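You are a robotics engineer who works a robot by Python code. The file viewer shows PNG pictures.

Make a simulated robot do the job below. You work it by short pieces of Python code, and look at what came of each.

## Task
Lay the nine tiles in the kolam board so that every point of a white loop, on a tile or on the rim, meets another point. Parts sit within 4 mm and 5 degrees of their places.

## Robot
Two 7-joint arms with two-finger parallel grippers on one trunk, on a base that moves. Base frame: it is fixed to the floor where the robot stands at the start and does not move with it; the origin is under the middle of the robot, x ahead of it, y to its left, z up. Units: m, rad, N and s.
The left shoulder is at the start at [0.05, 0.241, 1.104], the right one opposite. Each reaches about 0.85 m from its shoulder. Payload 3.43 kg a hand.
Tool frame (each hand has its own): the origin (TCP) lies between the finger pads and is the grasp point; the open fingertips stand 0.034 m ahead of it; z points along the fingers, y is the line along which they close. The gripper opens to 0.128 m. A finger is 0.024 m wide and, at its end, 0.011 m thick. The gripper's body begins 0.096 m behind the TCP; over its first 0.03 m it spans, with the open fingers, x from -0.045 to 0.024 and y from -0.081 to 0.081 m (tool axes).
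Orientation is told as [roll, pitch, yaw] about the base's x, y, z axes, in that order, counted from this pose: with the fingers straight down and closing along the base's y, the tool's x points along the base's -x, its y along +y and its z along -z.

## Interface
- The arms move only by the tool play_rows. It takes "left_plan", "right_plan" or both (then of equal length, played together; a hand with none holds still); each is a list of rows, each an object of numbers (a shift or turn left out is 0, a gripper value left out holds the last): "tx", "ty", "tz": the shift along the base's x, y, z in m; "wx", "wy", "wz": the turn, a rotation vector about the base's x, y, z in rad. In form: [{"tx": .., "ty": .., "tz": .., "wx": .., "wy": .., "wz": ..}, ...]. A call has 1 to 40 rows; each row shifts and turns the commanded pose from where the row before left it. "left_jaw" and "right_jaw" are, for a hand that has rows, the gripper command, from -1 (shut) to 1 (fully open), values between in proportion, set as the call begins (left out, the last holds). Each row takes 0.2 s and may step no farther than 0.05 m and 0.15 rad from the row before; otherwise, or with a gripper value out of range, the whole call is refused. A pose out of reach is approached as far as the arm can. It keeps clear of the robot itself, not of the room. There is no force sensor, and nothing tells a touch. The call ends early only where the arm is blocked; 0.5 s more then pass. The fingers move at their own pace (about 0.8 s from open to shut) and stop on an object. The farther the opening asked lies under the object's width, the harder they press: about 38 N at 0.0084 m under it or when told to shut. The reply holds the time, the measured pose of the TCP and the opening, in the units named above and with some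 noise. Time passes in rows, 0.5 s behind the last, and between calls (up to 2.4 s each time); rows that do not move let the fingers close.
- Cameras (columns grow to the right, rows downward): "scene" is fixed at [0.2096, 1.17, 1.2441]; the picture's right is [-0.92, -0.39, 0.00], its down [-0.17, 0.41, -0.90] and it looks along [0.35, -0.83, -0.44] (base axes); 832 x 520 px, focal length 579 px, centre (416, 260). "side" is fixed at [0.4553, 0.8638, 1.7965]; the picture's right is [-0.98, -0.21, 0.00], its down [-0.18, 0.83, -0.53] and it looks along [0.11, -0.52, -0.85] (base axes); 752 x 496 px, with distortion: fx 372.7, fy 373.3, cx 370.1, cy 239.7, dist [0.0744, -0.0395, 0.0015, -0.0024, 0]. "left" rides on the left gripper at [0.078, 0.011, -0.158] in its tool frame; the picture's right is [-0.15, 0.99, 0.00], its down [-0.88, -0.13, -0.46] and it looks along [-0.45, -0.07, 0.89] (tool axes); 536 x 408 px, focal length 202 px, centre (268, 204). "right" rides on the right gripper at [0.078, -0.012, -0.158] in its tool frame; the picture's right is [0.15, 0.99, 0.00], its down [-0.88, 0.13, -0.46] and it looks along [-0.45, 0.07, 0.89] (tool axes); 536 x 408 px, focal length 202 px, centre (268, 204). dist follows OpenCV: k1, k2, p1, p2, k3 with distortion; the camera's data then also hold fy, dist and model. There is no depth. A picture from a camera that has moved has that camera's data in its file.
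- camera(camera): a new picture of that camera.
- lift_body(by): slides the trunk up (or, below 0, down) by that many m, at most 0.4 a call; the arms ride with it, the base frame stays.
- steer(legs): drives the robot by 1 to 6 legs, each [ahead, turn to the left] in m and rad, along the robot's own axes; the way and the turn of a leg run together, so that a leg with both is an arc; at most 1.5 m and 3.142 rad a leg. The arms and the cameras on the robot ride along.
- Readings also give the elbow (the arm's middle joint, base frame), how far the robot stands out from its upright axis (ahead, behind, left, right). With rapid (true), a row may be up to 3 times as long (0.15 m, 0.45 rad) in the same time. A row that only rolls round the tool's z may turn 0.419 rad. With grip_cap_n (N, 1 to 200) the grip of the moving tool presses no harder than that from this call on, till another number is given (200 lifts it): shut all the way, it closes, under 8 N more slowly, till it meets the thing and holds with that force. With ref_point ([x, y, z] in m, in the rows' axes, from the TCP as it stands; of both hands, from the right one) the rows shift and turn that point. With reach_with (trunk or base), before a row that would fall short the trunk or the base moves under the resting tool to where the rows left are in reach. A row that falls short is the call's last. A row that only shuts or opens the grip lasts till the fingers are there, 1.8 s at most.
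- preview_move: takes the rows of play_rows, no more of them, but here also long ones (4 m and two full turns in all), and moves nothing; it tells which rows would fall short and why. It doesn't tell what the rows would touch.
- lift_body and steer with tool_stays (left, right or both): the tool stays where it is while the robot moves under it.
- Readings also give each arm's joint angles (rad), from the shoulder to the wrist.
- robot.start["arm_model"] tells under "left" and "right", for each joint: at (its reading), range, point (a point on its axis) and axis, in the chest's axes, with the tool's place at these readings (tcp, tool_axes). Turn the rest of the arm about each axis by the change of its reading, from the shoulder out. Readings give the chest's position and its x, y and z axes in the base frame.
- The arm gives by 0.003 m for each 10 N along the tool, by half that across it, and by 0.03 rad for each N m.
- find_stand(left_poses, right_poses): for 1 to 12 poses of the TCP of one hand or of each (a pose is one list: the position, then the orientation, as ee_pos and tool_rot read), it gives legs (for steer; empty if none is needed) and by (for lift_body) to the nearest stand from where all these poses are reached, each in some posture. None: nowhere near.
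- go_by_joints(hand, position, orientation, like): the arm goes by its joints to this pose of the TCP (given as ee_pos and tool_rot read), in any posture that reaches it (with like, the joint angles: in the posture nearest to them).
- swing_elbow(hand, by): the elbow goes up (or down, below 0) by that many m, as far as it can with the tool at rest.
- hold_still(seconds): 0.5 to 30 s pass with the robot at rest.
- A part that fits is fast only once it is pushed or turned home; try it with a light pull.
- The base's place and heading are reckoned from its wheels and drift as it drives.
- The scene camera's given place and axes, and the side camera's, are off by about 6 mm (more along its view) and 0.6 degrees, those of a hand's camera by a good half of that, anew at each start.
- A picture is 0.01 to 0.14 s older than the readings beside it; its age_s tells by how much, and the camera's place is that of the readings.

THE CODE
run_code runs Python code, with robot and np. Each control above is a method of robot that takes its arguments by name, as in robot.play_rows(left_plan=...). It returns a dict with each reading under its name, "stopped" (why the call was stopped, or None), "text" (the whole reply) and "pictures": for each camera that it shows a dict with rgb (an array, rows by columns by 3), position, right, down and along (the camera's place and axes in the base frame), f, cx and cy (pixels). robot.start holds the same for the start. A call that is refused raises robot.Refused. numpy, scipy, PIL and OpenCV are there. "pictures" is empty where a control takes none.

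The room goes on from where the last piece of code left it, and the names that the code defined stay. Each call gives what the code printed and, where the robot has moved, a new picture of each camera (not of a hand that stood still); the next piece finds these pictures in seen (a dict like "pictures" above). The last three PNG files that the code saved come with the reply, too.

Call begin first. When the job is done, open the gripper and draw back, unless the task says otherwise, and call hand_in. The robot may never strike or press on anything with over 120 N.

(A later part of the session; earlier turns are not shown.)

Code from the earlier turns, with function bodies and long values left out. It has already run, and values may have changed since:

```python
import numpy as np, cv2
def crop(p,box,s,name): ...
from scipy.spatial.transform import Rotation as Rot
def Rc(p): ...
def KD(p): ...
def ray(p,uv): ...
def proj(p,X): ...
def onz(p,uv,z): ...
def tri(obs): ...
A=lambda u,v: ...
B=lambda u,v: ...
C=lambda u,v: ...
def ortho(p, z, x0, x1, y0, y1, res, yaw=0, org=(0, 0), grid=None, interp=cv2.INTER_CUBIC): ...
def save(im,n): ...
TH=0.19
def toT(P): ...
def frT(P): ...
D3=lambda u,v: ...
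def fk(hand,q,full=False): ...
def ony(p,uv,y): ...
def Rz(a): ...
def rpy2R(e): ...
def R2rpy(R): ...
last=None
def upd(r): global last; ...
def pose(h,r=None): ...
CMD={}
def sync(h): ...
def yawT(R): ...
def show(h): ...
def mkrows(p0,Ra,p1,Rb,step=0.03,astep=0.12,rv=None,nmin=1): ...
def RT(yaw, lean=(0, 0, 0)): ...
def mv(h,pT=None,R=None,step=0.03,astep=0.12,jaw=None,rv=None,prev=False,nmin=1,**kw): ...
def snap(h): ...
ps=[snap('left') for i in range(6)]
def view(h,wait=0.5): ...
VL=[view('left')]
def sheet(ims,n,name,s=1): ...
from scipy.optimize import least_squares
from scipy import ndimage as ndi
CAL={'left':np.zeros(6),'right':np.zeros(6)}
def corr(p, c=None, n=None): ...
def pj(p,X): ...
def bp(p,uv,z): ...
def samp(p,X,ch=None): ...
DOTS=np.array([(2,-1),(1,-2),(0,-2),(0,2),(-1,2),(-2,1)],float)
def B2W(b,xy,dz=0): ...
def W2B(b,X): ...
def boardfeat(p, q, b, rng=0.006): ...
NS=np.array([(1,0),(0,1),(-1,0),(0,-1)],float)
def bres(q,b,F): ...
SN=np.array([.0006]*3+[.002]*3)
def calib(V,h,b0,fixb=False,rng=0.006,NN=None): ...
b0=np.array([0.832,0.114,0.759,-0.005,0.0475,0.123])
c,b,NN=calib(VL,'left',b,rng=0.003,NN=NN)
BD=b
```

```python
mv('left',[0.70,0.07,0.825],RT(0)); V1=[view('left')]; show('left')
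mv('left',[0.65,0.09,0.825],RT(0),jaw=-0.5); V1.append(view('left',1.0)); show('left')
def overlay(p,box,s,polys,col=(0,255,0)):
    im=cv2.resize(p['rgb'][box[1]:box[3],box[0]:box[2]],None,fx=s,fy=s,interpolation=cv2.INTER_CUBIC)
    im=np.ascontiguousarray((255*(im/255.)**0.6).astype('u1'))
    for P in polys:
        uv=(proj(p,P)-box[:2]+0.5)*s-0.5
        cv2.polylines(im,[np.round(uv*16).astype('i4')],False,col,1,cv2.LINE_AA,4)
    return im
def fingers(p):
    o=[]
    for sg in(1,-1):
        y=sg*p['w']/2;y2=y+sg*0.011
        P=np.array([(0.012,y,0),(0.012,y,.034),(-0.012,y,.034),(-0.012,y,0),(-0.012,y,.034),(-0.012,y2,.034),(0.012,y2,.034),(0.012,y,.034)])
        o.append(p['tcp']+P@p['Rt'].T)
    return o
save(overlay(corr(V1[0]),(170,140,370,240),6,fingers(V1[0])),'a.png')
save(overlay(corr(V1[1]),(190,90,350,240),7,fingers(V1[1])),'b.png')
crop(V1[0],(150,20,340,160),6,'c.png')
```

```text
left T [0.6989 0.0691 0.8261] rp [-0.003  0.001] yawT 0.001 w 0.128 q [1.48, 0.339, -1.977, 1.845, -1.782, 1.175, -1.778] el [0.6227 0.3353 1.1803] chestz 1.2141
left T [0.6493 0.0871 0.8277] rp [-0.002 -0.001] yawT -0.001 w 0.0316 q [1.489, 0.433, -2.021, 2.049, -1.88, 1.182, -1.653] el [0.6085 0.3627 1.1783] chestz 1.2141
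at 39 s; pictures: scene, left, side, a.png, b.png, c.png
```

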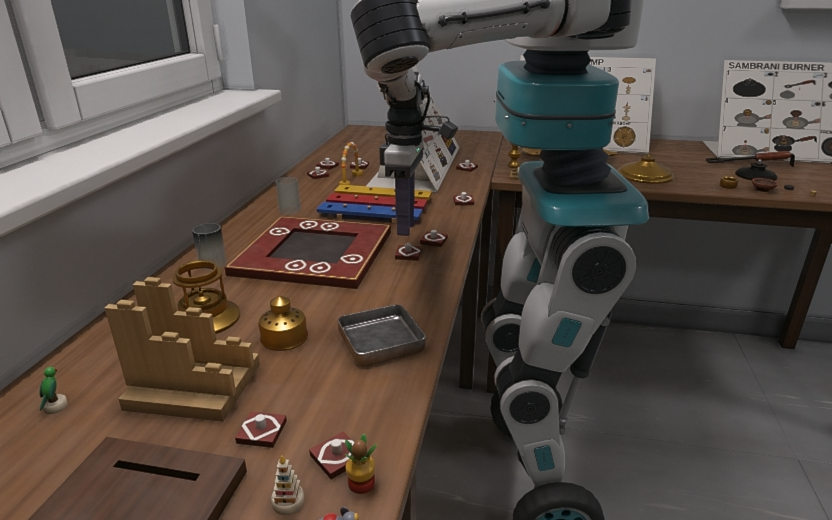

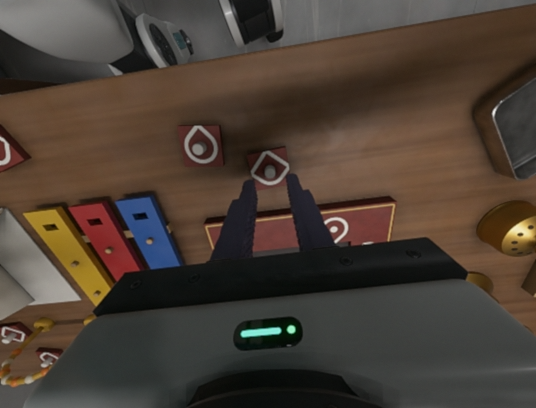

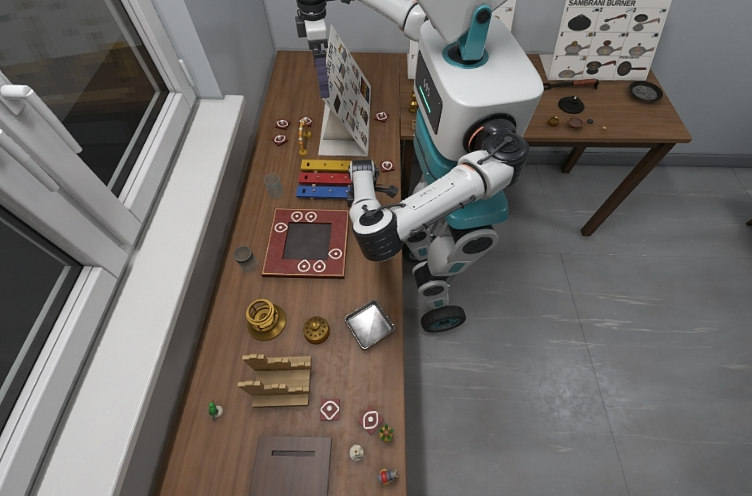

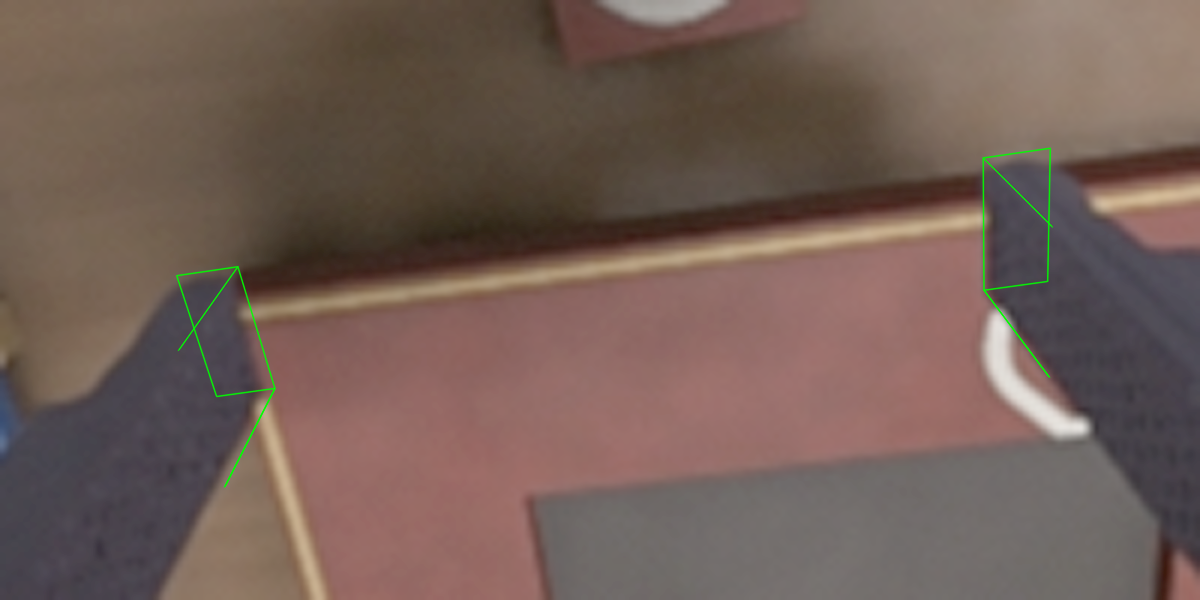

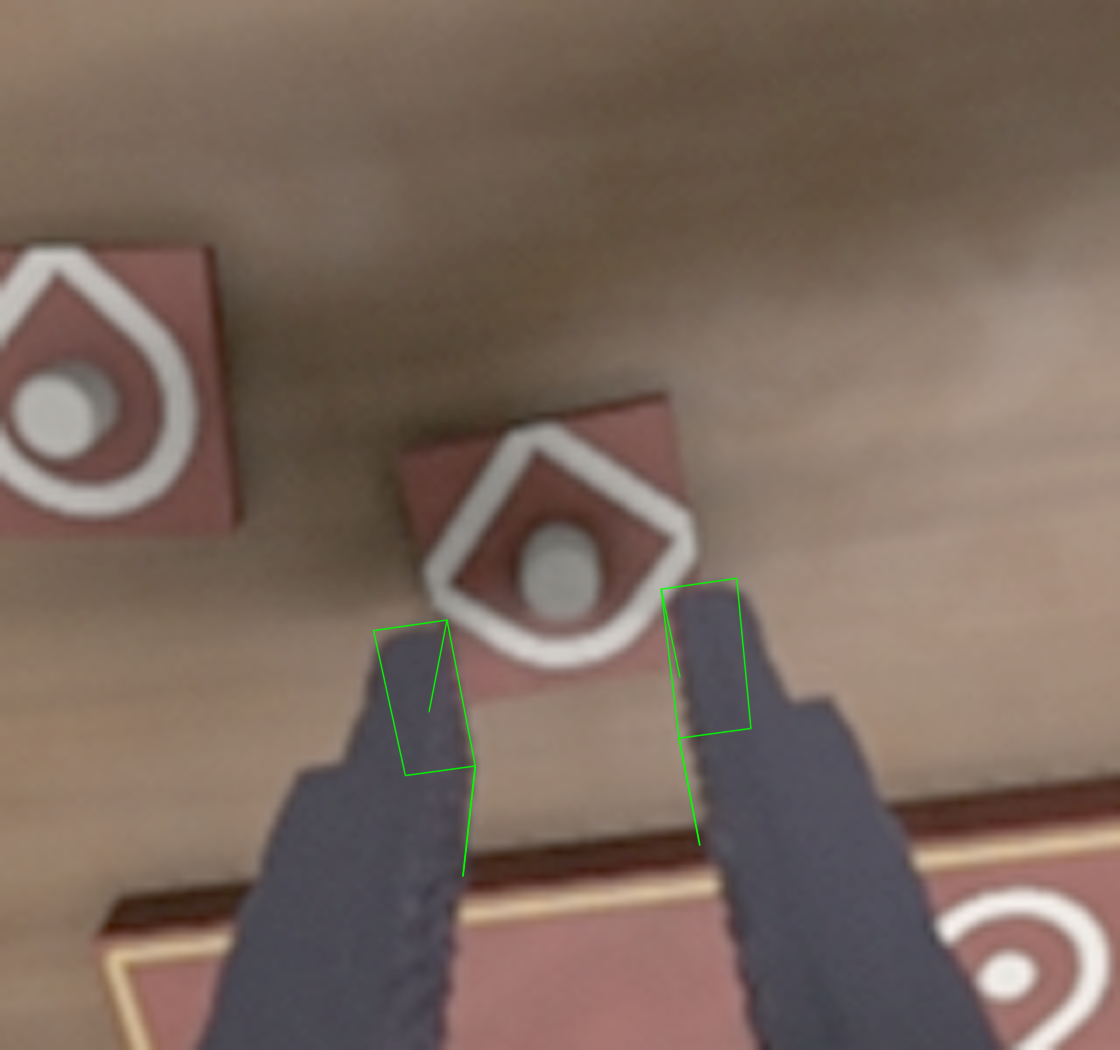

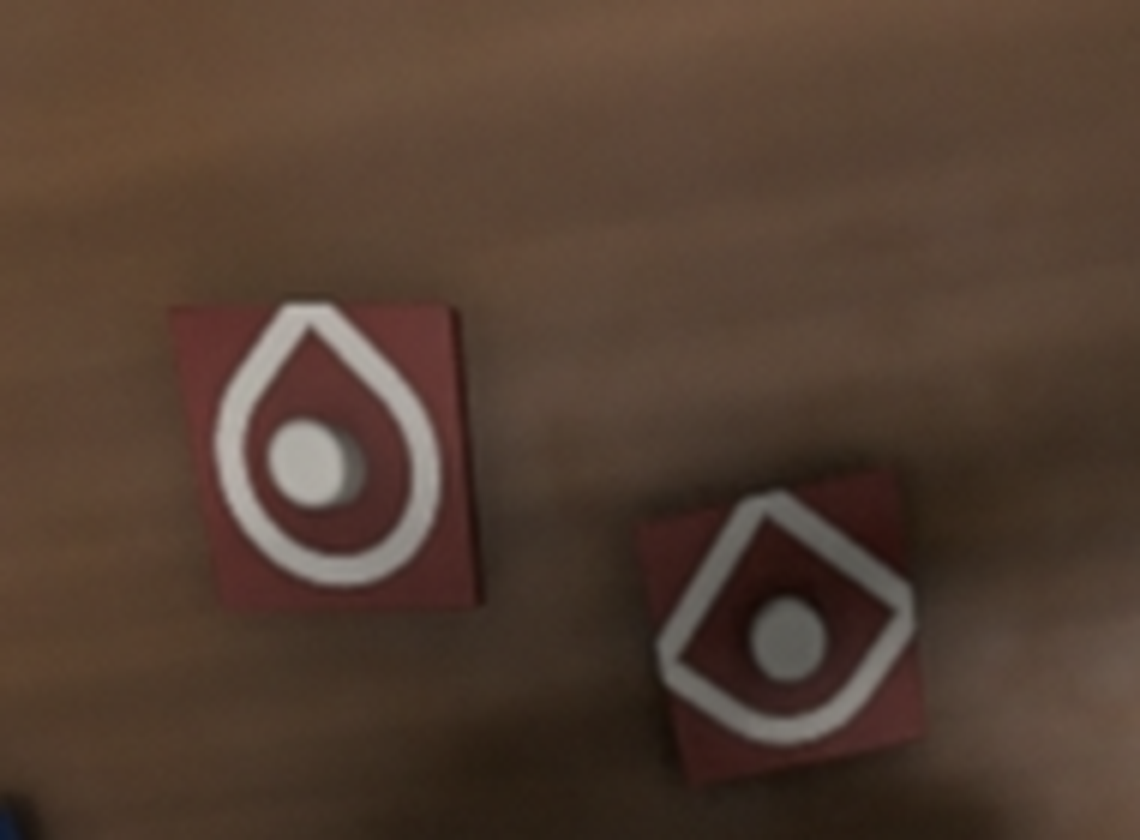

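```python
from scipy.special import ndtr
# tile types: points at tile angle 0(+x),1(+y),2(-x),3(-y)
TYPES={'1':[0],'I':[0,2],'L':[0,1],'3':[0,1,3],'4':[0,1,2,3],'0':[]}
GEO=dict(s=0.0232,t=0.009,kh=0.016,kr=0.006,r=0.017,w=0.0021)
def loopsd(x,y,typ,r):
    d=np.hypot(x,y)-r
    for k in TYPES[typ]:
        a,bb=[(x,y),(y,-x),(-x,-y),(-y,x)][k]
        d=np.where(a>np.abs(bb),(a+np.abs(bb))/np.sqrt(2)-r,d)
    return d
def polysd(U,V,pts):
    pts=np.asarray(pts); c=pts.mean(0); d=None
    for i in range(len(pts)):
        a=pts[i];e=pts[(i+1)%len(pts)]-a; L=np.hypot(*e)
        if L<1e-6: continue
        n=np.array([e[1],-e[0]])/L
        if n@(c-a)>0: n=-n
        di=(U-a[0])*n[0]+(V-a[1])*n[1]; d=di if d is None else np.maximum(d,di)
    return d
from scipy.spatial import ConvexHull
def hull(P): return P[ConvexHull(P).vertices]
SQ=np.array([(1,1),(-1,1),(-1,-1),(1,-1)],float)
CI=np.stack([np.cos(np.arange(20)*np.pi/10),np.sin(np.arange(20)*np.pi/10)],1)
def tilelayers(q,c,R,typ,U,V,g,sig):
    W=lambda xy,z: c+np.c_[xy,np.full(len(xy),z)]@R.T
    top=pj(q,W(SQ*g['s'],0)); bot=pj(q,W(SQ*g['s'],-g['t']))
    mt=ndtr(-polysd(U,V,top)/sig); mb=np.maximum(ndtr(-polysd(U,V,hull(np.r_[top,bot]))/sig),mt)
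    M=np.array([q['right'],q['down'],q['along']])
    D=np.stack([(U-q['cx'])/q['f'],(V-q['cy'])/q['f'],np.ones_like(U)],-1)@M@R; o=(q['position']-c)@R
    k=-o[2]/D[...,2]; x=o[0]+k*D[...,0]; y=o[1]+k*D[...,1]
    d=loopsd(x,y,typ,g['r']); gy,gx=np.gradient(d); gm=np.maximum(np.hypot(gx,gy),0.6*np.median(np.hypot(gx,gy)))
    mw=(ndtr((g['w']-d)/gm/sig)-ndtr((-g['w']-d)/gm/sig))*mt
    kt=pj(q,W(CI*g['kr'],g['kh'])); kb=pj(q,W(CI*g['kr'],0))
    mk=ndtr(-polysd(U,V,kt)/sig); ms=np.maximum(ndtr(-polysd(U,V,hull(np.r_[kt,kb]))/sig),mk)
    L=[(1-mb)*(1-ms),(mb-mt)*(1-ms),(mt-mw)*(1-ms),mw*(1-ms),ms-mk,mk]
    return L,polysd(U,V,hull(np.r_[top,bot,kt]))
def fingermask(p,dil=2):
    im=cv2.GaussianBlur(p['rgb'].astype('f4'),(0,0),0.8)
    m=(im[...,2]>im[...,0]*1.02+1)&(im[...,2]>im[...,1]*1.08)
    m=ndi.binary_opening(m,iterations=1)
    return ndi.binary_dilation(m,iterations=dil)
def tileroi(q,c,R,typ,g,pad=3,mask=None):
    uv=pj(q,c+np.array([(x*.03,y*.03,z) for x,y in SQ for z in(-.01,.017)])@R.T)
    H,Wd=q['rgb'].shape[:2]
    u0,v0=np.maximum(np.floor(uv.min(0)).astype(int)-2,0); u1,v1=np.minimum(np.ceil(uv.max(0)).astype(int)+3,(Wd,H))
    U,V=np.meshgrid(np.arange(u0,u1,1.),np.arange(v0,v1,1.))
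    _,sdh=tilelayers(q,c,R,typ,U,V,g,0.8)
    m=(sdh<pad)&~(fingermask(q) if mask is None else mask)[v0:v1,u0:u1]
    return U,V,m,q['rgb'][v0:v1,u0:u1].astype(float)
def tileres(q,c,R,typ,roi,g,sig,ret=False):
    U,V,m,I=roi
    L,_=tilelayers(q,c,R,typ,U,V,g,sig)
    a=((U-U.mean())/np.ptp(U)*2)[m];b=((V-V.mean())/np.ptp(V)*2)[m]
    cols=[];lam=[]
    for i,l in enumerate(L):
        l=l[m]; cols.append(l); lam.append(1e-3)
        if i in(0,1,2,3): cols+=[l*a,l*b]; lam+=[.05,.05]
        if i in(0,2,3): cols+=[l*a*a,l*b*b,l*a*b]; lam+=[.05]*3
    A=np.stack(cols,1); X=np.linalg.solve(A.T@A+np.diag(lam),A.T@I[m]); r=I[m]-A@X
    if ret:
        J=np.zeros_like(I);J[m]=A@X; return J,r
    # emphasise colour (red against the rest) too
    return np.r_[r.mean(1),(r[:,0]-r[:,1])*1.5]
def fittile(q,P,yaw,typ,g=None,fitz=False,sig=0.85,mask=None,coarse=True,tilt=False,Rb=None):
    # P: base-frame centre of the top face; yaw in table frame
    g=g or GEO; P=np.array(P,float); x=np.zeros(6); Rb=np.eye(3) if Rb is None else Rb
    idx=[0,1,3]+([2] if fitz else [])+([4,5] if tilt else [])
    def un(y):
        z=x.copy(); z[idx]=y; return P+z[:3]*1e-3, Rot.from_rotvec([z[4]*.02,z[5]*.02,0]).as_matrix()@Rb@Rz(TH+yaw+z[3]*.02)
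    y=x[idx]
    for st,(bl,pad) in enumerate([(2.0,6),(0,3),(0,3)] if coarse else [(0,3),(0,3)]):
        qq=q
        mk=fingermask(q,2+int(bl)) if mask is None else mask
        if bl: qq=dict(q); qq['rgb']=cv2.GaussianBlur(q['rgb'],(0,0),bl)
        roi=tileroi(qq,*un(y),typ,g,pad,mk)
        s=least_squares(lambda y:tileres(qq,*un(y),typ,roi,g,np.hypot(sig,bl)),y,diff_step=None,jac=lambda y:njac(lambda y:tileres(qq,*un(y),typ,roi,g,np.hypot(sig,bl)),y,0.05),loss='soft_l1',f_scale=6,max_nfev=25,xtol=1e-4,ftol=1e-5); y=s.x
    c,R=un(y); J,r=tileres(q,c,R,typ,roi,g,sig,True)
    return dict(c=c,R=R,T=toT(c),yaw=yaw+y[2]*.02,rms=float(np.sqrt((r**2).mean())),I=roi[3],J=J,typ=typ,y=y)
def njac(f,y,h):
    f0=f(y); return np.stack([(f(y+h*e)-f0)/h for e in np.eye(len(y))],1)
def pairimg(F,sz=200):
    o=[cv2.resize((255*(np.clip(a,0,255)/255)**.7).astype('u1'),(sz,sz),interpolation=cv2.INTER_CUBIC) for a in(F['I'],F['J'])]
    return np.vstack(o)
import time;t0=time.time()
use=[(VL[i],k) for i,k in[(2,0),(3,0),(4,0),(5,0),(6,1),(8,0),(8,1),(9,0),(9,1),(11,0),(11,1)]]+[(V1[0],0),(V1[0],1),(V1[1],0),(V1[1],1)]
nn=[NN[i] for i in(2,3,4,5,6,8,8,9,9,11,11)]+[None]*4
TT=[([0.648,0.089,0.751],np.pi,'3'),([0.612,0.015,0.751],np.pi-0.15,'1')]
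Fs=[]
for (p,k),n in zip(use,nn):
    F=fittile(corr(p,None,n),frT(np.array(TT[k][0])),TT[k][1],TT[k][2]); Fs.append(F); print(k,F['T'],'%.4f %.1f'%(F['yaw'],F['rms']))
print(time.time()-t0)
sheet([pairimg(F,170) for F in Fs],8,'a.png')
```

```text
0 [0.646  0.0877 0.751 ] 3.1960 10.5
0 [0.6456 0.0871 0.751 ] 3.1957 9.6
0 [0.6459 0.0869 0.751 ] 3.1975 11.5
0 [0.6456 0.0869 0.751 ] 3.1942 9.1
1 [0.6065 0.0119 0.751 ] 3.0034 10.0
0 [0.6459 0.0874 0.751 ] 3.1988 8.5
1 [0.6066 0.0124 0.751 ] 3.0010 8.0
0 [0.6458 0.0867 0.751 ] 3.1946 9.3
1 [0.6062 0.0117 0.751 ] 3.0086 11.3
0 [0.6453 0.0873 0.751 ] 3.1975 4.9
1 [0.6059 0.0124 0.751 ] 3.0030 7.4
0 [0.6458 0.0871 0.751 ] 3.1958 5.1
1 [0.6064 0.012  0.751 ] 3.0030 7.2
0 [0.6444 0.0872 0.751 ] 3.1950 6.2
1 [0.6063 0.0175 0.751 ] 2.5743 27.9
9.638707637786865
at 39 s; pictures: a.png
```

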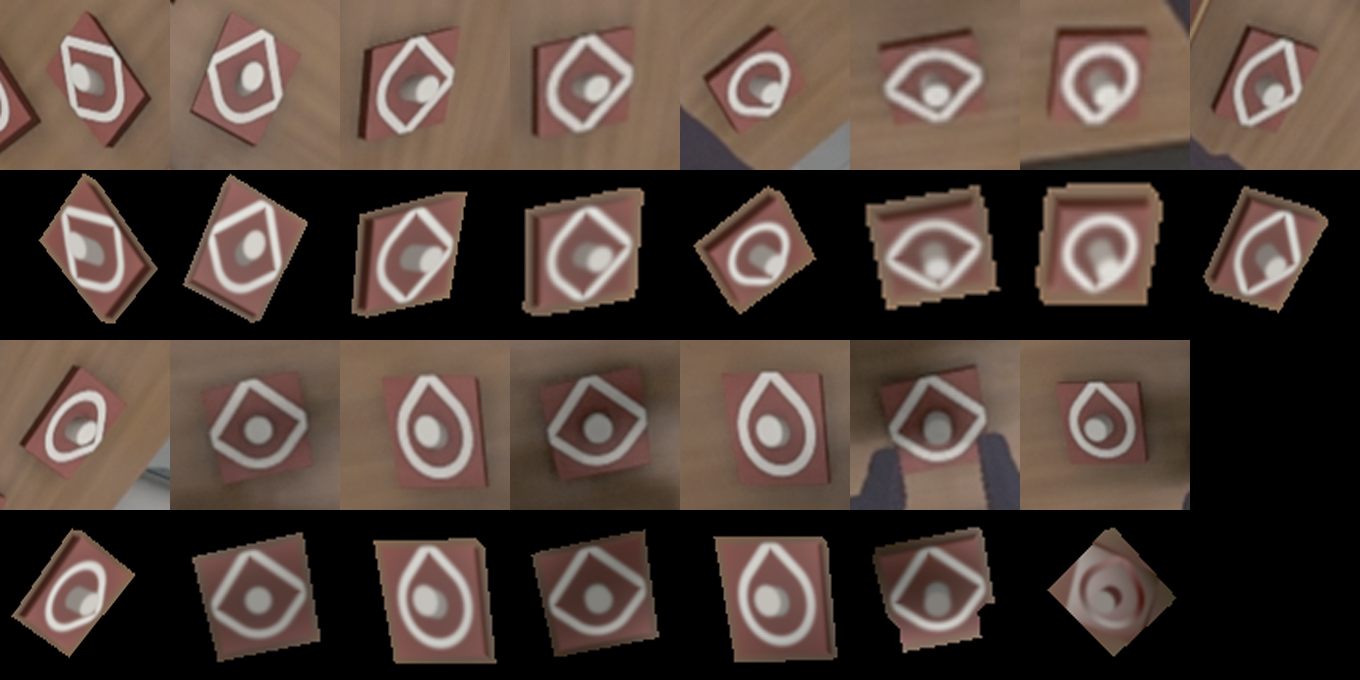

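```python
keys=['s','t','kh','kr','r','w']
items=[(corr(p,None,n),F) for (p,k),n,F in list(zip(use,nn,Fs))[:-1]]
z=0.751;sig=0.85
for it in range(3):
    rois=[tileroi(q,F['c'],F['R'],F['typ'],GEO) for q,F in items]
    def res(y):
        g={k:GEO[k]+y[i]*1e-3 for i,k in enumerate(keys)}
        return np.concatenate([tileres(q,F['c']+[0,0,y[6]*1e-3],F['R'],F['typ'],roi,g,sig+y[7]*.2) for (q,F),roi in zip(items,rois)])
    s=least_squares(res,np.zeros(8),jac=lambda y:njac(res,y,0.03),loss='soft_l1',f_scale=6,max_nfev=10)
    GEO.update({k:GEO[k]+s.x[i]*1e-3 for i,k in enumerate(keys)}); z+=s.x[6]*1e-3; sig+=s.x[7]*.2
    print({k:round(v*1e3,2) for k,v in GEO.items()},z,sig)
    items=[(q,fittile(q,[*F['c'][:2],z],F['yaw'],F['typ'],sig=sig,coarse=False)) for q,F in items]
for q,F in items: print(F['T'],'%.4f %.1f'%(F['yaw'],F['rms']))
sheet([pairimg(F,170) for q,F in items],8,'a.png')
# recess edges
ims=[ortho(corr(p,None,n),BD[2],-0.09,0.09,-0.09,0.09,0.0003,yaw=TH+BD[3],org=frT(BD[:3])[:2])[:600,:600] for p,n in [(VL[i],NN[i]) for i in(0,1,5,8)]]
for im in ims:
    im[:]=(255*(im/255.)**.7).astype('u1')
    for k in(60,540): im[k,::4]=(0,255,0); im[::4,k]=(0,255,0)
sheet(ims,2,'b.png')
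```

```text
{'s': np.float64(23.53), 't': np.float64(8.92), 'kh': np.float64(12.8), 'kr': np.float64(6.2), 'r': np.float64(16.87), 'w': np.float64(2.37)} 0.7510919155420989 0.7060121115947746
{'s': np.float64(23.54), 't': np.float64(8.89), 'kh': np.float64(12.77), 'kr': np.float64(6.19), 'r': np.float64(16.87), 'w': np.float64(2.37)} 0.7510935168046748 0.7043621312443968
{'s': np.float64(23.54), 't': np.float64(8.89), 'kh': np.float64(12.77), 'kr': np.float64(6.19), 'r': np.float64(16.87), 'w': np.float64(2.37)} 0.7510939936308528 0.7043627504081033
[0.646  0.0877 0.7511] 3.1964 5.2
[0.6456 0.0871 0.7511] 3.1967 5.0
[0.6459 0.0869 0.7511] 3.1992 5.2
[0.6456 0.0869 0.7511] 3.1958 4.8
[0.6065 0.012  0.7511] 3.0019 5.1
[0.646  0.0874 0.7511] 3.1983 5.1
[0.6066 0.0124 0.7511] 3.0013 4.9
[0.6458 0.0867 0.7511] 3.1956 4.8
[0.6062 0.0118 0.7511] 3.0062 5.7
[0.6453 0.0873 0.7511] 3.1971 3.8
[0.6059 0.0124 0.7511] 3.0013 3.6
[0.6458 0.0871 0.7511] 3.1966 4.4
[0.6064 0.012  0.7511] 2.9998 3.8
[0.6444 0.0872 0.7511] 3.1941 5.6
at 39 s; pictures: a.png, b.png
```

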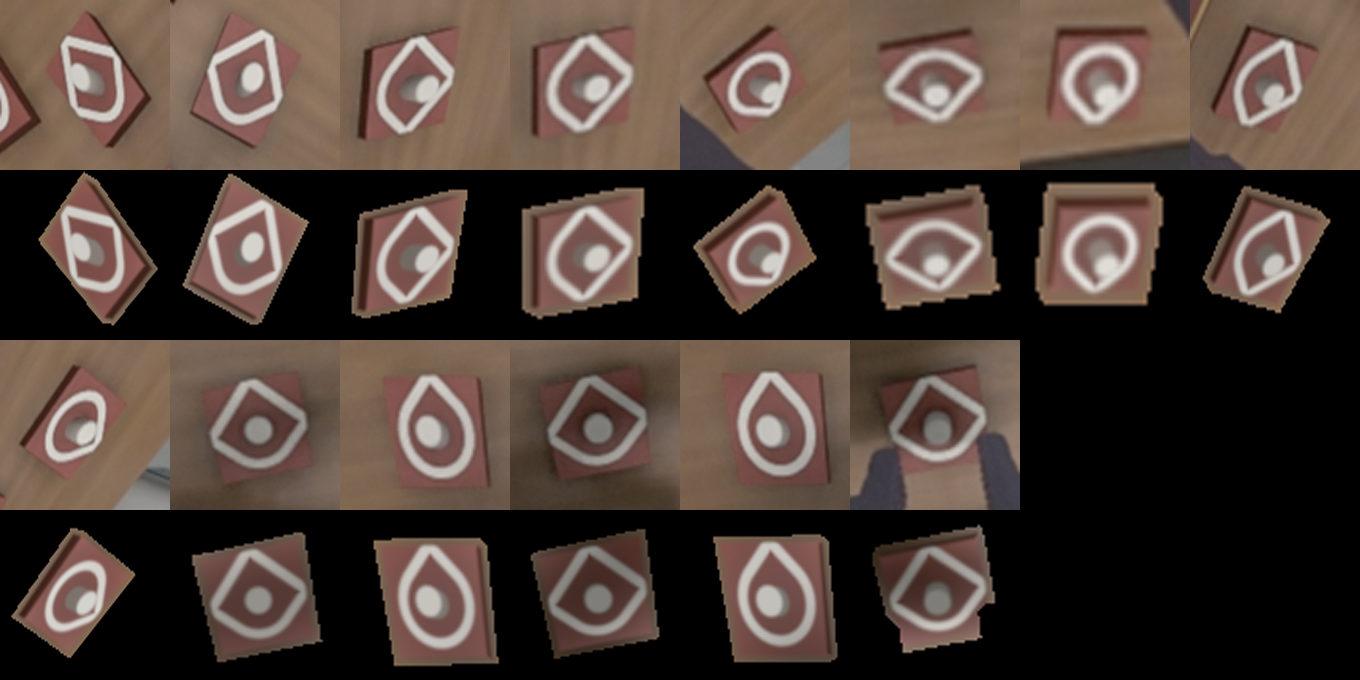

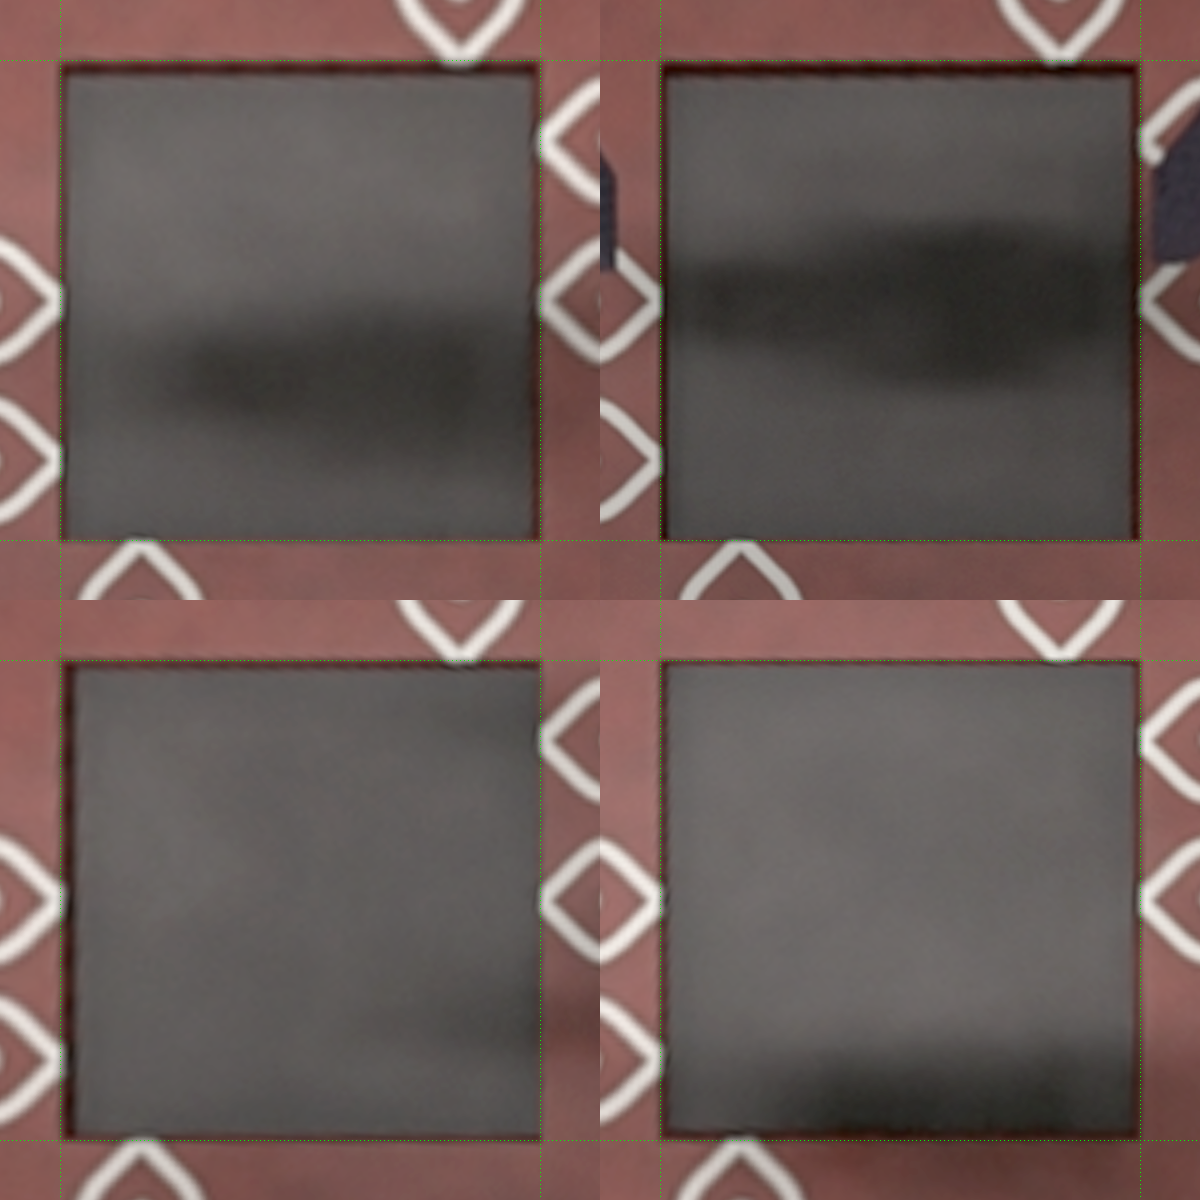

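```python
GEO={k:float(v) for k,v in GEO.items()}; ZT=0.7511
mv('left',[0.65,0.09,0.95]); mv('left',[0.66,0.42,1.0],RT(0.3)); show('left')
mv('right',[0.76,-0.02,1.0],RT(0.3),prev=True)
mv('right',[0.76,-0.05,1.12],RT(0.3)); mv('right',[0.78,0.04,0.92],RT(0.4)); show('right')
VR=[view('right')]
for pT,yaw in [([0.82,0.08,0.86],0.3),([0.78,0.08,0.87],1.1),([0.80,0.08,0.88],-0.6),([0.80,0.07,0.86],-1.57),([0.77,0.07,0.92],-2.4),([0.77,0.09,0.87],-3.1),([0.78,0.06,0.92],-1.57),([0.74,0.04,0.88],0)]:
    mv('right',pT,RT(yaw),astep=0.14); VR.append(view('right')); show('right')
c,b,NR=calib(VR,'right',BD,fixb=True); CAL['right']=c
c,b,NR=calib(VR,'right',b,fixb=True,rng=0.003,NN=NR); CAL['right']=c; BDR=b
save(overlay(corr(VR[-1]),(170,140,370,240),6,fingers(VR[-1])),'a.png')
```

```text
left T [0.6588 0.4219 1.0015] rp [-0.004  0.004] yawT 0.297 w 0.0316 q [1.847, 1.36, -1.817, 1.901, -1.503, 1.574, -2.517] el [0.3699 0.4996 1.2353] chestz 1.2188
every row is in reach
right T [0.7806 0.0396 0.9207] rp [-0.007 -0.003] yawT 0.397 w 0.1279 q [1.541, 0.188, -1.705, 1.545, -1.602, 1.435, -1.972] el [ 0.759  -0.2564  1.2024] chestz 1.2115
right T [0.8196 0.078  0.8628] rp [ 0.    -0.005] yawT 0.304 w 0.1279 q [1.428, 0.024, -1.742, 1.187, -1.642, 1.354, -2.056] el [ 0.747  -0.2065  1.1616] chestz 1.2115
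right T [0.7818 0.0797 0.871 ] rp [-0.001 -0.002] yawT 1.101 w 0.1279 q [1.456, 0.045, -1.763, 1.351, -1.646, 1.354, -2.71] el [ 0.7516 -0.2115  1.1731] chestz 1.2115
right T [0.802  0.0792 0.8813] rp [-0.007 -0.001] yawT -0.598 w 0.1279 q [1.445, 0.035, -1.709, 1.271, -1.649, 1.405, -1.087] el [ 0.7516 -0.2071  1.1699] chestz 1.2115
right T [0.8015 0.0703 0.8589] rp [0.002 0.   ] yawT -1.569 w 0.1279 q [1.395, 0.068, -1.705, 1.295, -1.703, 1.386, -0.115] el [ 0.7458 -0.2171  1.1535] chestz 1.2115
right T [0.7716 0.0702 0.9191] rp [-0.001  0.   ] yawT -2.393 w 0.1279 q [1.468, 0.103, -1.62, 1.47, -1.669, 1.499, 0.829] el [ 0.7533 -0.2256  1.1807] chestz 1.2115
right T [0.7724 0.091  0.8695] rp [ 0.    -0.003] yawT -3.096 w 0.1279 q [1.368, 0.017, -1.649, 1.33, -1.747, 1.447, 1.491] el [ 0.7434 -0.2043  1.147 ] chestz 1.2115
right T [0.7813 0.0612 0.9188] rp [-0.     0.002] yawT -1.572 w 0.1279 q [1.485, 0.129, -1.644, 1.466, -1.646, 1.478, -0.021] el [ 0.7555 -0.2339  1.1839] chestz 1.2115
right T [0.741  0.0405 0.88  ] rp [-0.001 -0.002] yawT 0.002 w 0.1279 q [1.466, 0.178, -1.759, 1.642, -1.693, 1.374, -1.454] el [ 0.7545 -0.2543  1.1802] chestz 1.2133
cal [ 1.9347 -0.19   -0.3566  0.7537  3.6164  2.0346] board [ 0.8329  0.1128  0.7573 -0.0044  0.0479  0.1241] 
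sd [0.6297 1.8594 3.5789 1.0093 3.0791 5.7974 0.3718 0.4607 4.0255 6.5104 0.0087 0.0098]
0 5 37 [-0.46  0.23  0.07  0.05  0.24  0.66] rms 0.16
1 4 31 [ 0.08  0.75  0.05  1.11 -1.56  0.43] rms 0.24
2 5 29 [ 0.38 -0.85  0.37 -0.18 -0.55  0.89] rms 0.27
3 6 40 [-0.    0.7  -0.11  0.76 -0.56 -0.08] rms 0.20
4 6 31 [-0.32 -0.41 -0.23  0.04 -0.33 -0.11] rms 0.20
5 6 38 [-0.11  0.    0.2   1.27  0.29 -0.35] rms 0.33
6 6 27 [ 0.09  0.53 -0.19  1.49 -0.29 -0.88] rms 0.27
7 6 31 [ 0.63 -0.64  0.6  -0.26 -1.54 -0.27] rms 0.26
8 3 27 [-0.18 -0.3  -1.2  -0.27  0.94 -0.31] rms 0.15
cal [ 1.9639 -0.2154 -0.3598  0.669   3.5278  2.0658] board [ 0.8329  0.1128  0.7573 -0.0044  0.0479  0.1241] 
sd [0.6278 1.8588 3.5795 0.9955 3.0724 5.7934 0.3716 0.4585 4.0263 6.5041 0.0084 0.0098]
0 5 39 [-0.47  0.22  0.06  0.13  0.14  0.62] rms 0.23
1 4 35 [ 0.08  0.73  0.05  1.29 -1.7   0.4 ] rms 0.24
2 5 30 [ 0.4  -0.83  0.36 -0.24 -0.56  0.86] rms 0.27
3 6 40 [-0.    0.7  -0.1   0.77 -0.59 -0.07] rms 0.21
4 6 33 [-0.33 -0.41 -0.23  0.09 -0.37 -0.08] rms 0.20
5 6 39 [-0.11  0.    0.21  1.37  0.24 -0.35] rms 0.33
6 6 28 [ 0.08  0.51 -0.19  1.74 -0.45 -0.83] rms 0.28
7 6 42 [ 0.66 -0.59  0.62 -0.4  -1.38 -0.26] rms 0.25
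8 3 27 [-0.17 -0.3  -1.21 -0.21  0.97 -0.3 ] rms 0.16
at 67 s; pictures: scene, right, left, side, a.png
```

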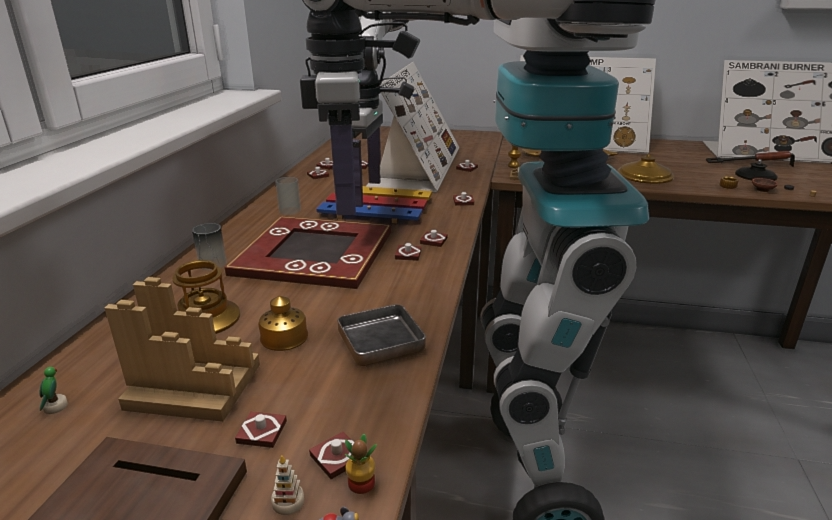

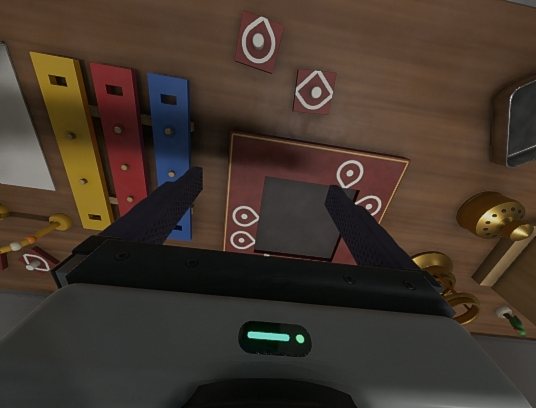

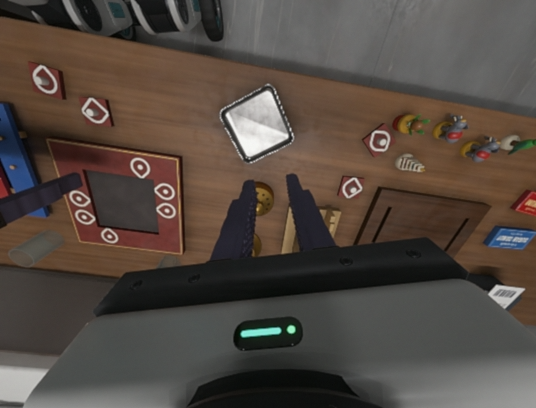

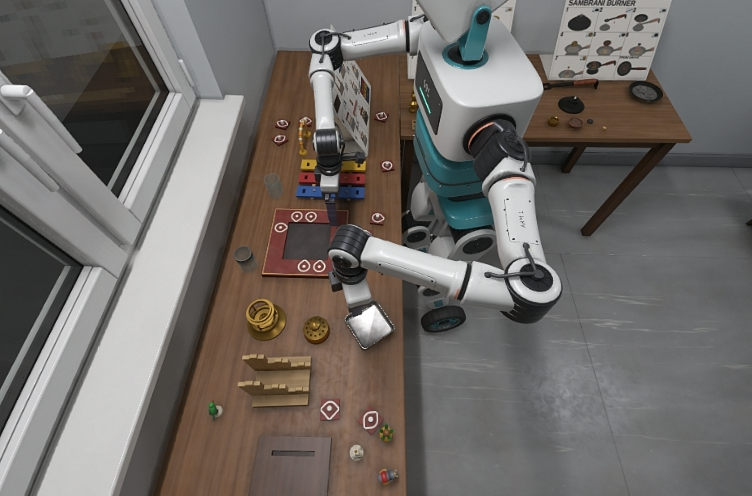

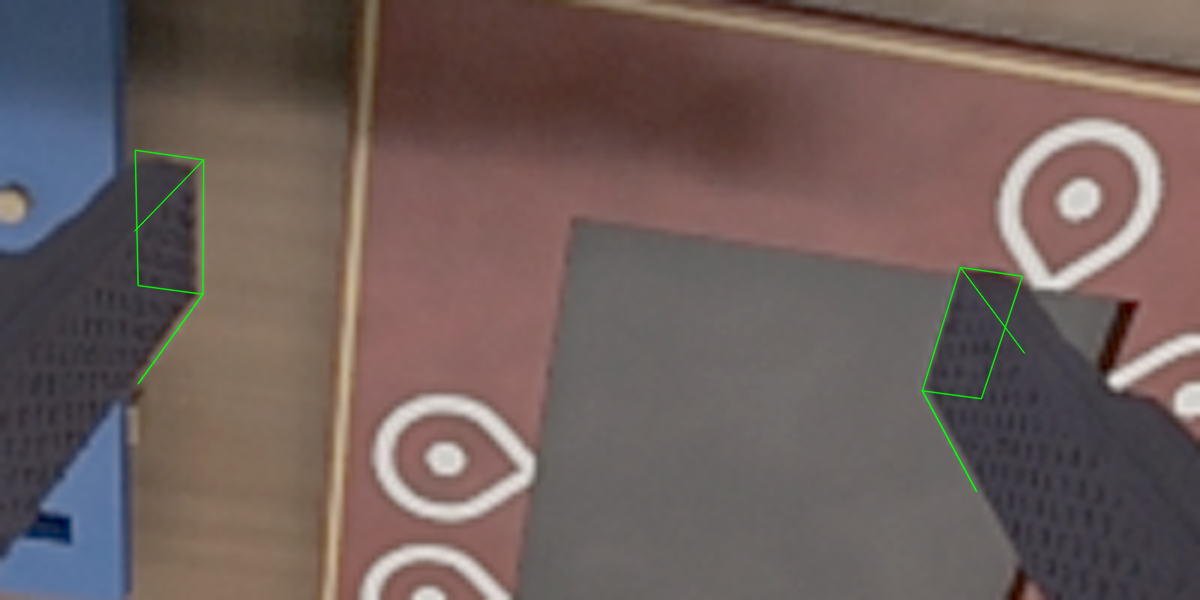

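```python
BDH={'left':BD.copy(),'right':BDR.copy()}; ZTH={'left':ZT,'right':ZT+BDR[2]-BD[2]}; SIG={'left':0.7,'right':0.55}
def refine(p,rng=0.004,verbose=False):
    b=BDH[p['hand']]; n=np.zeros(6)
    for rg in(rng,0.002):
        F=boardfeat(p,corr(p,None,n),b,rg)
        if not(F[0] or F[1]): return corr(p),n,(0,0,0)
        n=least_squares(lambda n:np.r_[n/SN,bres(corr(p,None,n),b,F)],n,loss='soft_l1',x_scale=1e-3).x
    q=corr(p,None,n); return q,n,(len(F[0]),len(F[1]),round(float(np.sqrt(np.mean(bres(q,b,F)**2))),2))
def findtile(q,uv,z,types=None,rad=0.025):
    res=0.001; h=rad+0.028
    org=frT(np.array([*uv,0]))[:2]
    im=ortho(q,z,-h,h,-h,h,res,yaw=TH,org=org).astype('f4'); g=im[...,2]
    k=np.arange(0.024,-0.0241,-res); X,Y=np.meshgrid(k,k,indexing='ij'); out=[]
    for typ in types or ['1','I','L','3','4','0']:
        best=None
        for a in np.arange(0,2*np.pi/{'I':2,'4':4,'0':4}.get(typ,1)-1e-6,np.pi/30):
            x=np.cos(a)*X+np.sin(a)*Y;y=-np.sin(a)*X+np.cos(a)*Y
            t=(ndtr((GEO['w']-abs(loopsd(x,y,typ,GEO['r'])))/.001)*(np.maximum(abs(x),abs(y))<GEO['s'])).astype('f4')
            m=((np.hypot(X,Y)>0.009)&(np.maximum(abs(x),abs(y))<GEO['s'])).astype('f4')
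            c=np.nan_to_num(cv2.matchTemplate(g,t,cv2.TM_CCOEFF_NORMED,mask=m),nan=0,posinf=0,neginf=0); i,j=np.unravel_index(np.argmax(c),c.shape)
            if best is None or c[i,j]>best[0]: best=(float(c[i,j]),typ,a,np.array([uv[0]+h-(i+24)*res,uv[1]+h-(j+24)*res,z]))
        out.append(best)
    out.sort(key=lambda o:-o[0]); return out
def locate(p,uv,typ=None,useboard=False,rad=0.02,z=None,**kw):
    h=p['hand']; q=refine(p)[0] if useboard else corr(p)
    o=findtile(q,uv,z or ZTH[h],[typ] if typ else None,rad)
    F=fittile(q,frT(o[0][3]),o[0][2],o[0][1],sig=SIG[h],**kw)
    print('tile',[(x[1],round(x[0],2)) for x in o[:3]],F['T'],'yaw %.4f rms %.1f'%(F['yaw'],F['rms'])); return F
mv('right',[0.72,-0.12,1.12],RT(0.0)); mv('right',[0.70,-0.33,1.12],RT(0.0)); show('right')
mv('left',[0.66,0.10,0.92],RT(0),jaw=-0.45)
mv('left',[0.6064,0.012,0.825],RT(-0.14),prev=True)
mv('left',[0.6064,0.012,0.825],RT(-0.14)); p=view('left'); show('left')
F=locate(p,(0.6064,0.012),useboard=True); F=locate(p,(0.6064,0.012))
save(pairimg(F,300),'a.png')
```

```text
right T [ 0.6995 -0.3289  1.1209] rp [ 0.003 -0.002] yawT 0.004 w 0.1279 q [1.834, 1.449, -1.281, 2.279, -1.168, 1.955, -2.026] el [ 0.5648 -0.5688  1.2325] chestz 1.2157
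every row is in reach
left T [0.6051 0.0121 0.8231] rp [ 0.003 -0.003] yawT -0.139 w 0.0358 q [1.445, 0.176, -2.016, 2.065, -1.922, 1.23, -1.51] el [0.6409 0.2893 1.168 ] chestz 1.214
tile [('1', 0.81), ('0', 0.75), ('L', 0.73)] [0.6055 0.0123 0.7511] yaw 3.0079 rms 5.9
tile [('1', 0.81), ('0', 0.75), ('L', 0.72)] [0.6057 0.0119 0.7511] yaw 3.0074 rms 5.9
at 76 s; pictures: scene, right, left, side, a.png
```

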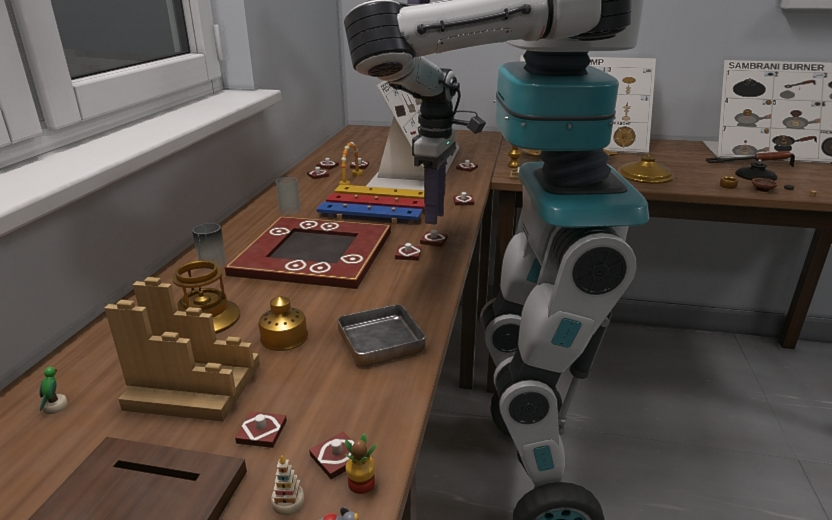

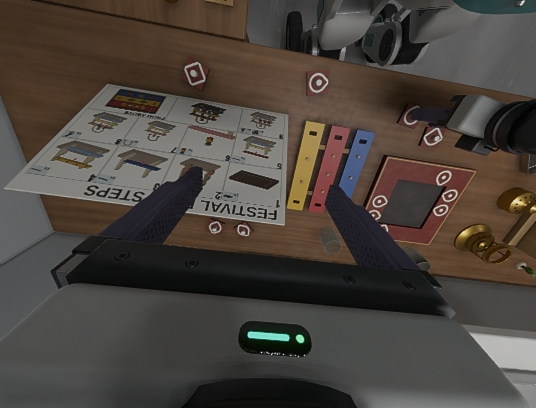

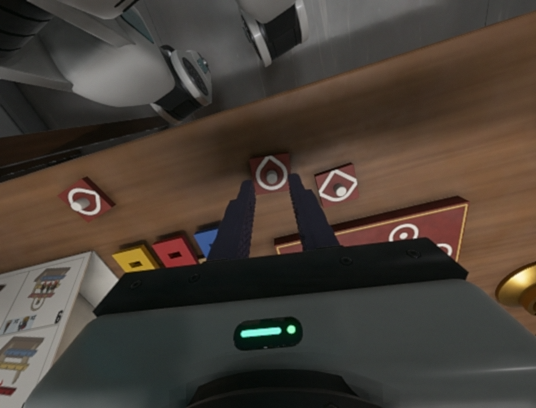

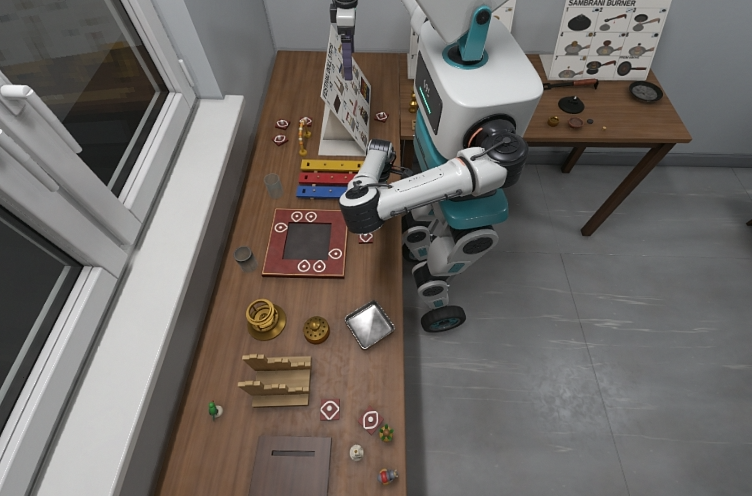

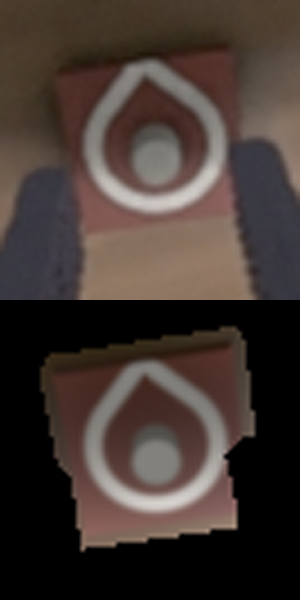

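```python
def nudge(h,dT=(0,0,0),dyaw=0,**kw):
    p0,Ra=CMD[h]; return mv(h,toT(p0)+np.array(dT,float),Rz(dyaw)@Ra,**kw)
def intool(p,F,q=None):
    # tile centre in the tool's axes, through the camera (free of the readings' noise)
    q=q or corr(p); Rq=Rc(q); cc=(F['c']-q['position'])@Rq; Rr=Rq.T@F['R']
    pc,Rcam=CIT[p['hand']]; return pc+Rcam@cc, Rcam@Rr
CIT={}
for h,V in(('left',VL),('right',VR)):
    CIT[h]=(np.mean([(corr(p)['position']-p['tcp'])@p['Rt'] for p in V],0),Rot.from_matrix([p['Rt'].T@Rc(corr(p)) for p in V]).mean().as_matrix()); print(h,CIT[h][0])
print(intool(p,F)[0])
mv('left',[0.6064,0.012,0.795],step=0.01)
prevz=None
for z in(0.795,0.791,0.789,0.788,0.787,0.786,0.785,0.784,0.783):
    mv('left',[0.6064,0.012,z]); p=view('left')
    F=fittile(corr(p),frT(np.array([0.606,0.012,ZT])),3.005,'1',sig=0.7,fitz=True)
    it=intool(p,F)[0]; print(z,toT(p['tcp']),'in tool',it,'sum %.4f'%(z-it[2]),'rms %.1f'%F['rms'])
    if prevz is None: prevz=z-it[2]
    if z-it[2]<prevz-0.0013: break
save(pairimg(F,300),'a.png')
```

```text
left [ 0.0802  0.009  -0.1627]
right [ 0.078  -0.01   -0.1588]
[0.001  0.0007 0.0717]
0.795 [0.6059 0.012  0.794 ] in tool [ 0.0017 -0.0001  0.0427] sum 0.7523 rms 5.2
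0.791 [0.6063 0.0116 0.7902] in tool [ 0.0016 -0.0002  0.04  ] sum 0.7510 rms 6.1
0.789 [0.6058 0.0112 0.7902] in tool [ 0.0017 -0.0002  0.0384] sum 0.7506 rms 5.5
at 80 s; pictures: scene, left, side, a.png
```

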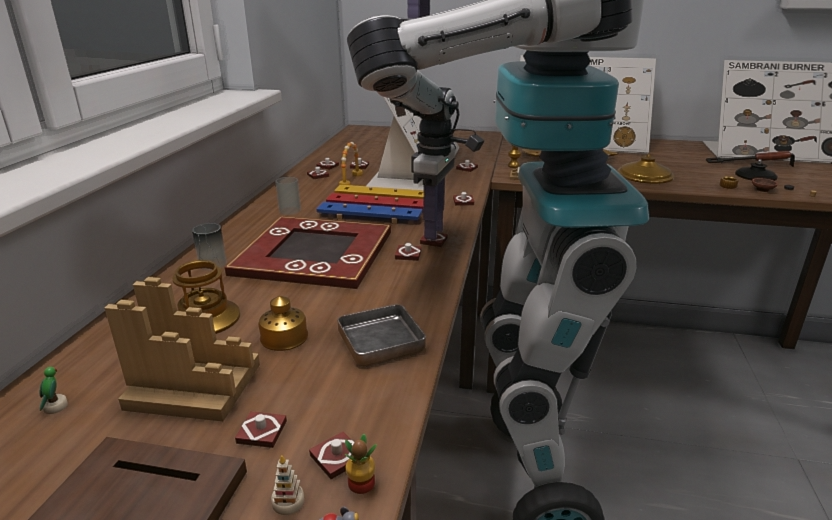

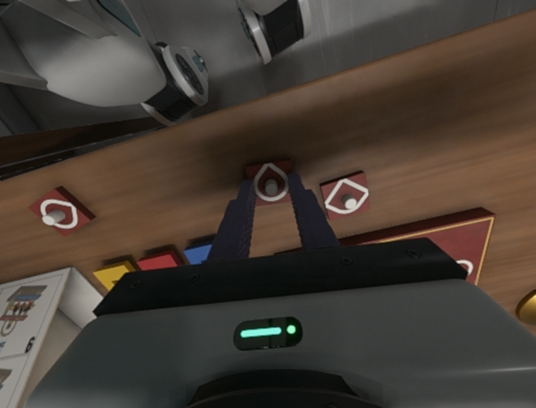

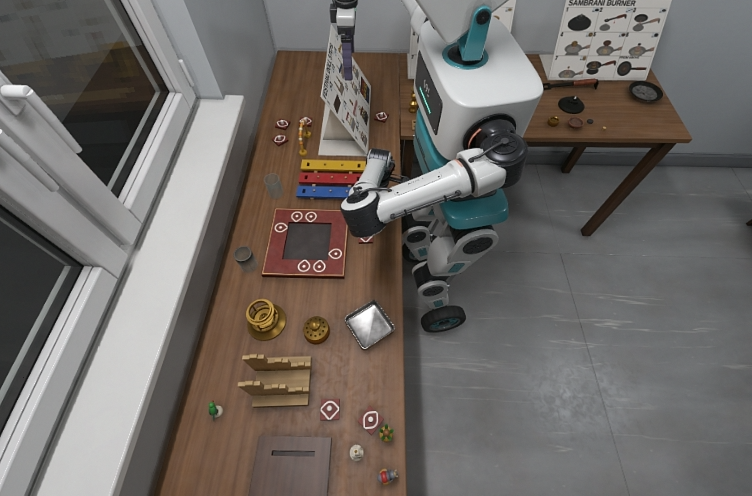

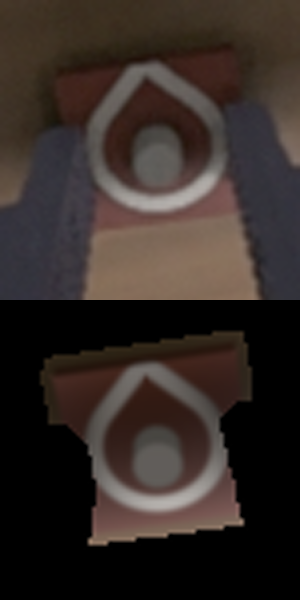

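```python
hist=[]
for z in(0.788,0.787,0.786,0.785,0.784,0.783,0.782):
    mv('left',[0.6064,0.012,z]); p=view('left')
    F=fittile(corr(p),frT(np.array([0.606,0.012,ZT])),3.005,'1',sig=0.7,fitz=True,coarse=False)
    it=intool(p,F)[0]; print(z,toT(p['tcp']),'in tool',it,'sum %.4f'%(z-it[2]),'rms %.1f'%F['rms']); hist.append(it[2])
    if len(hist)>2 and hist[-3]-hist[-1]<0.0007: break
save(pairimg(F,300),'a.png')
```

```text
0.788 [0.606  0.0122 0.7887] in tool [ 0.0017 -0.0001  0.0373] sum 0.7507 rms 6.2
0.787 [0.6065 0.0119 0.7868] in tool [ 0.0016 -0.0001  0.0364] sum 0.7506 rms 5.9
0.786 [0.6068 0.0114 0.7856] in tool [ 0.0017 -0.0001  0.0349] sum 0.7511 rms 6.4
0.785 [0.6056 0.0125 0.7854] in tool [ 0.0016 -0.      0.0341] sum 0.7509 rms 6.2
0.784 [0.6054 0.012  0.7825] in tool [0.0016 0.     0.033 ] sum 0.7510 rms 5.7
0.783 [0.6055 0.012  0.7823] in tool [0.0016 0.0001 0.033 ] sum 0.7500 rms 6.1
0.782 [0.6055 0.0118 0.7823] in tool [0.0017 0.0002 0.0328] sum 0.7492 rms 6.4
at 86 s; pictures: scene, left, side, a.png
```

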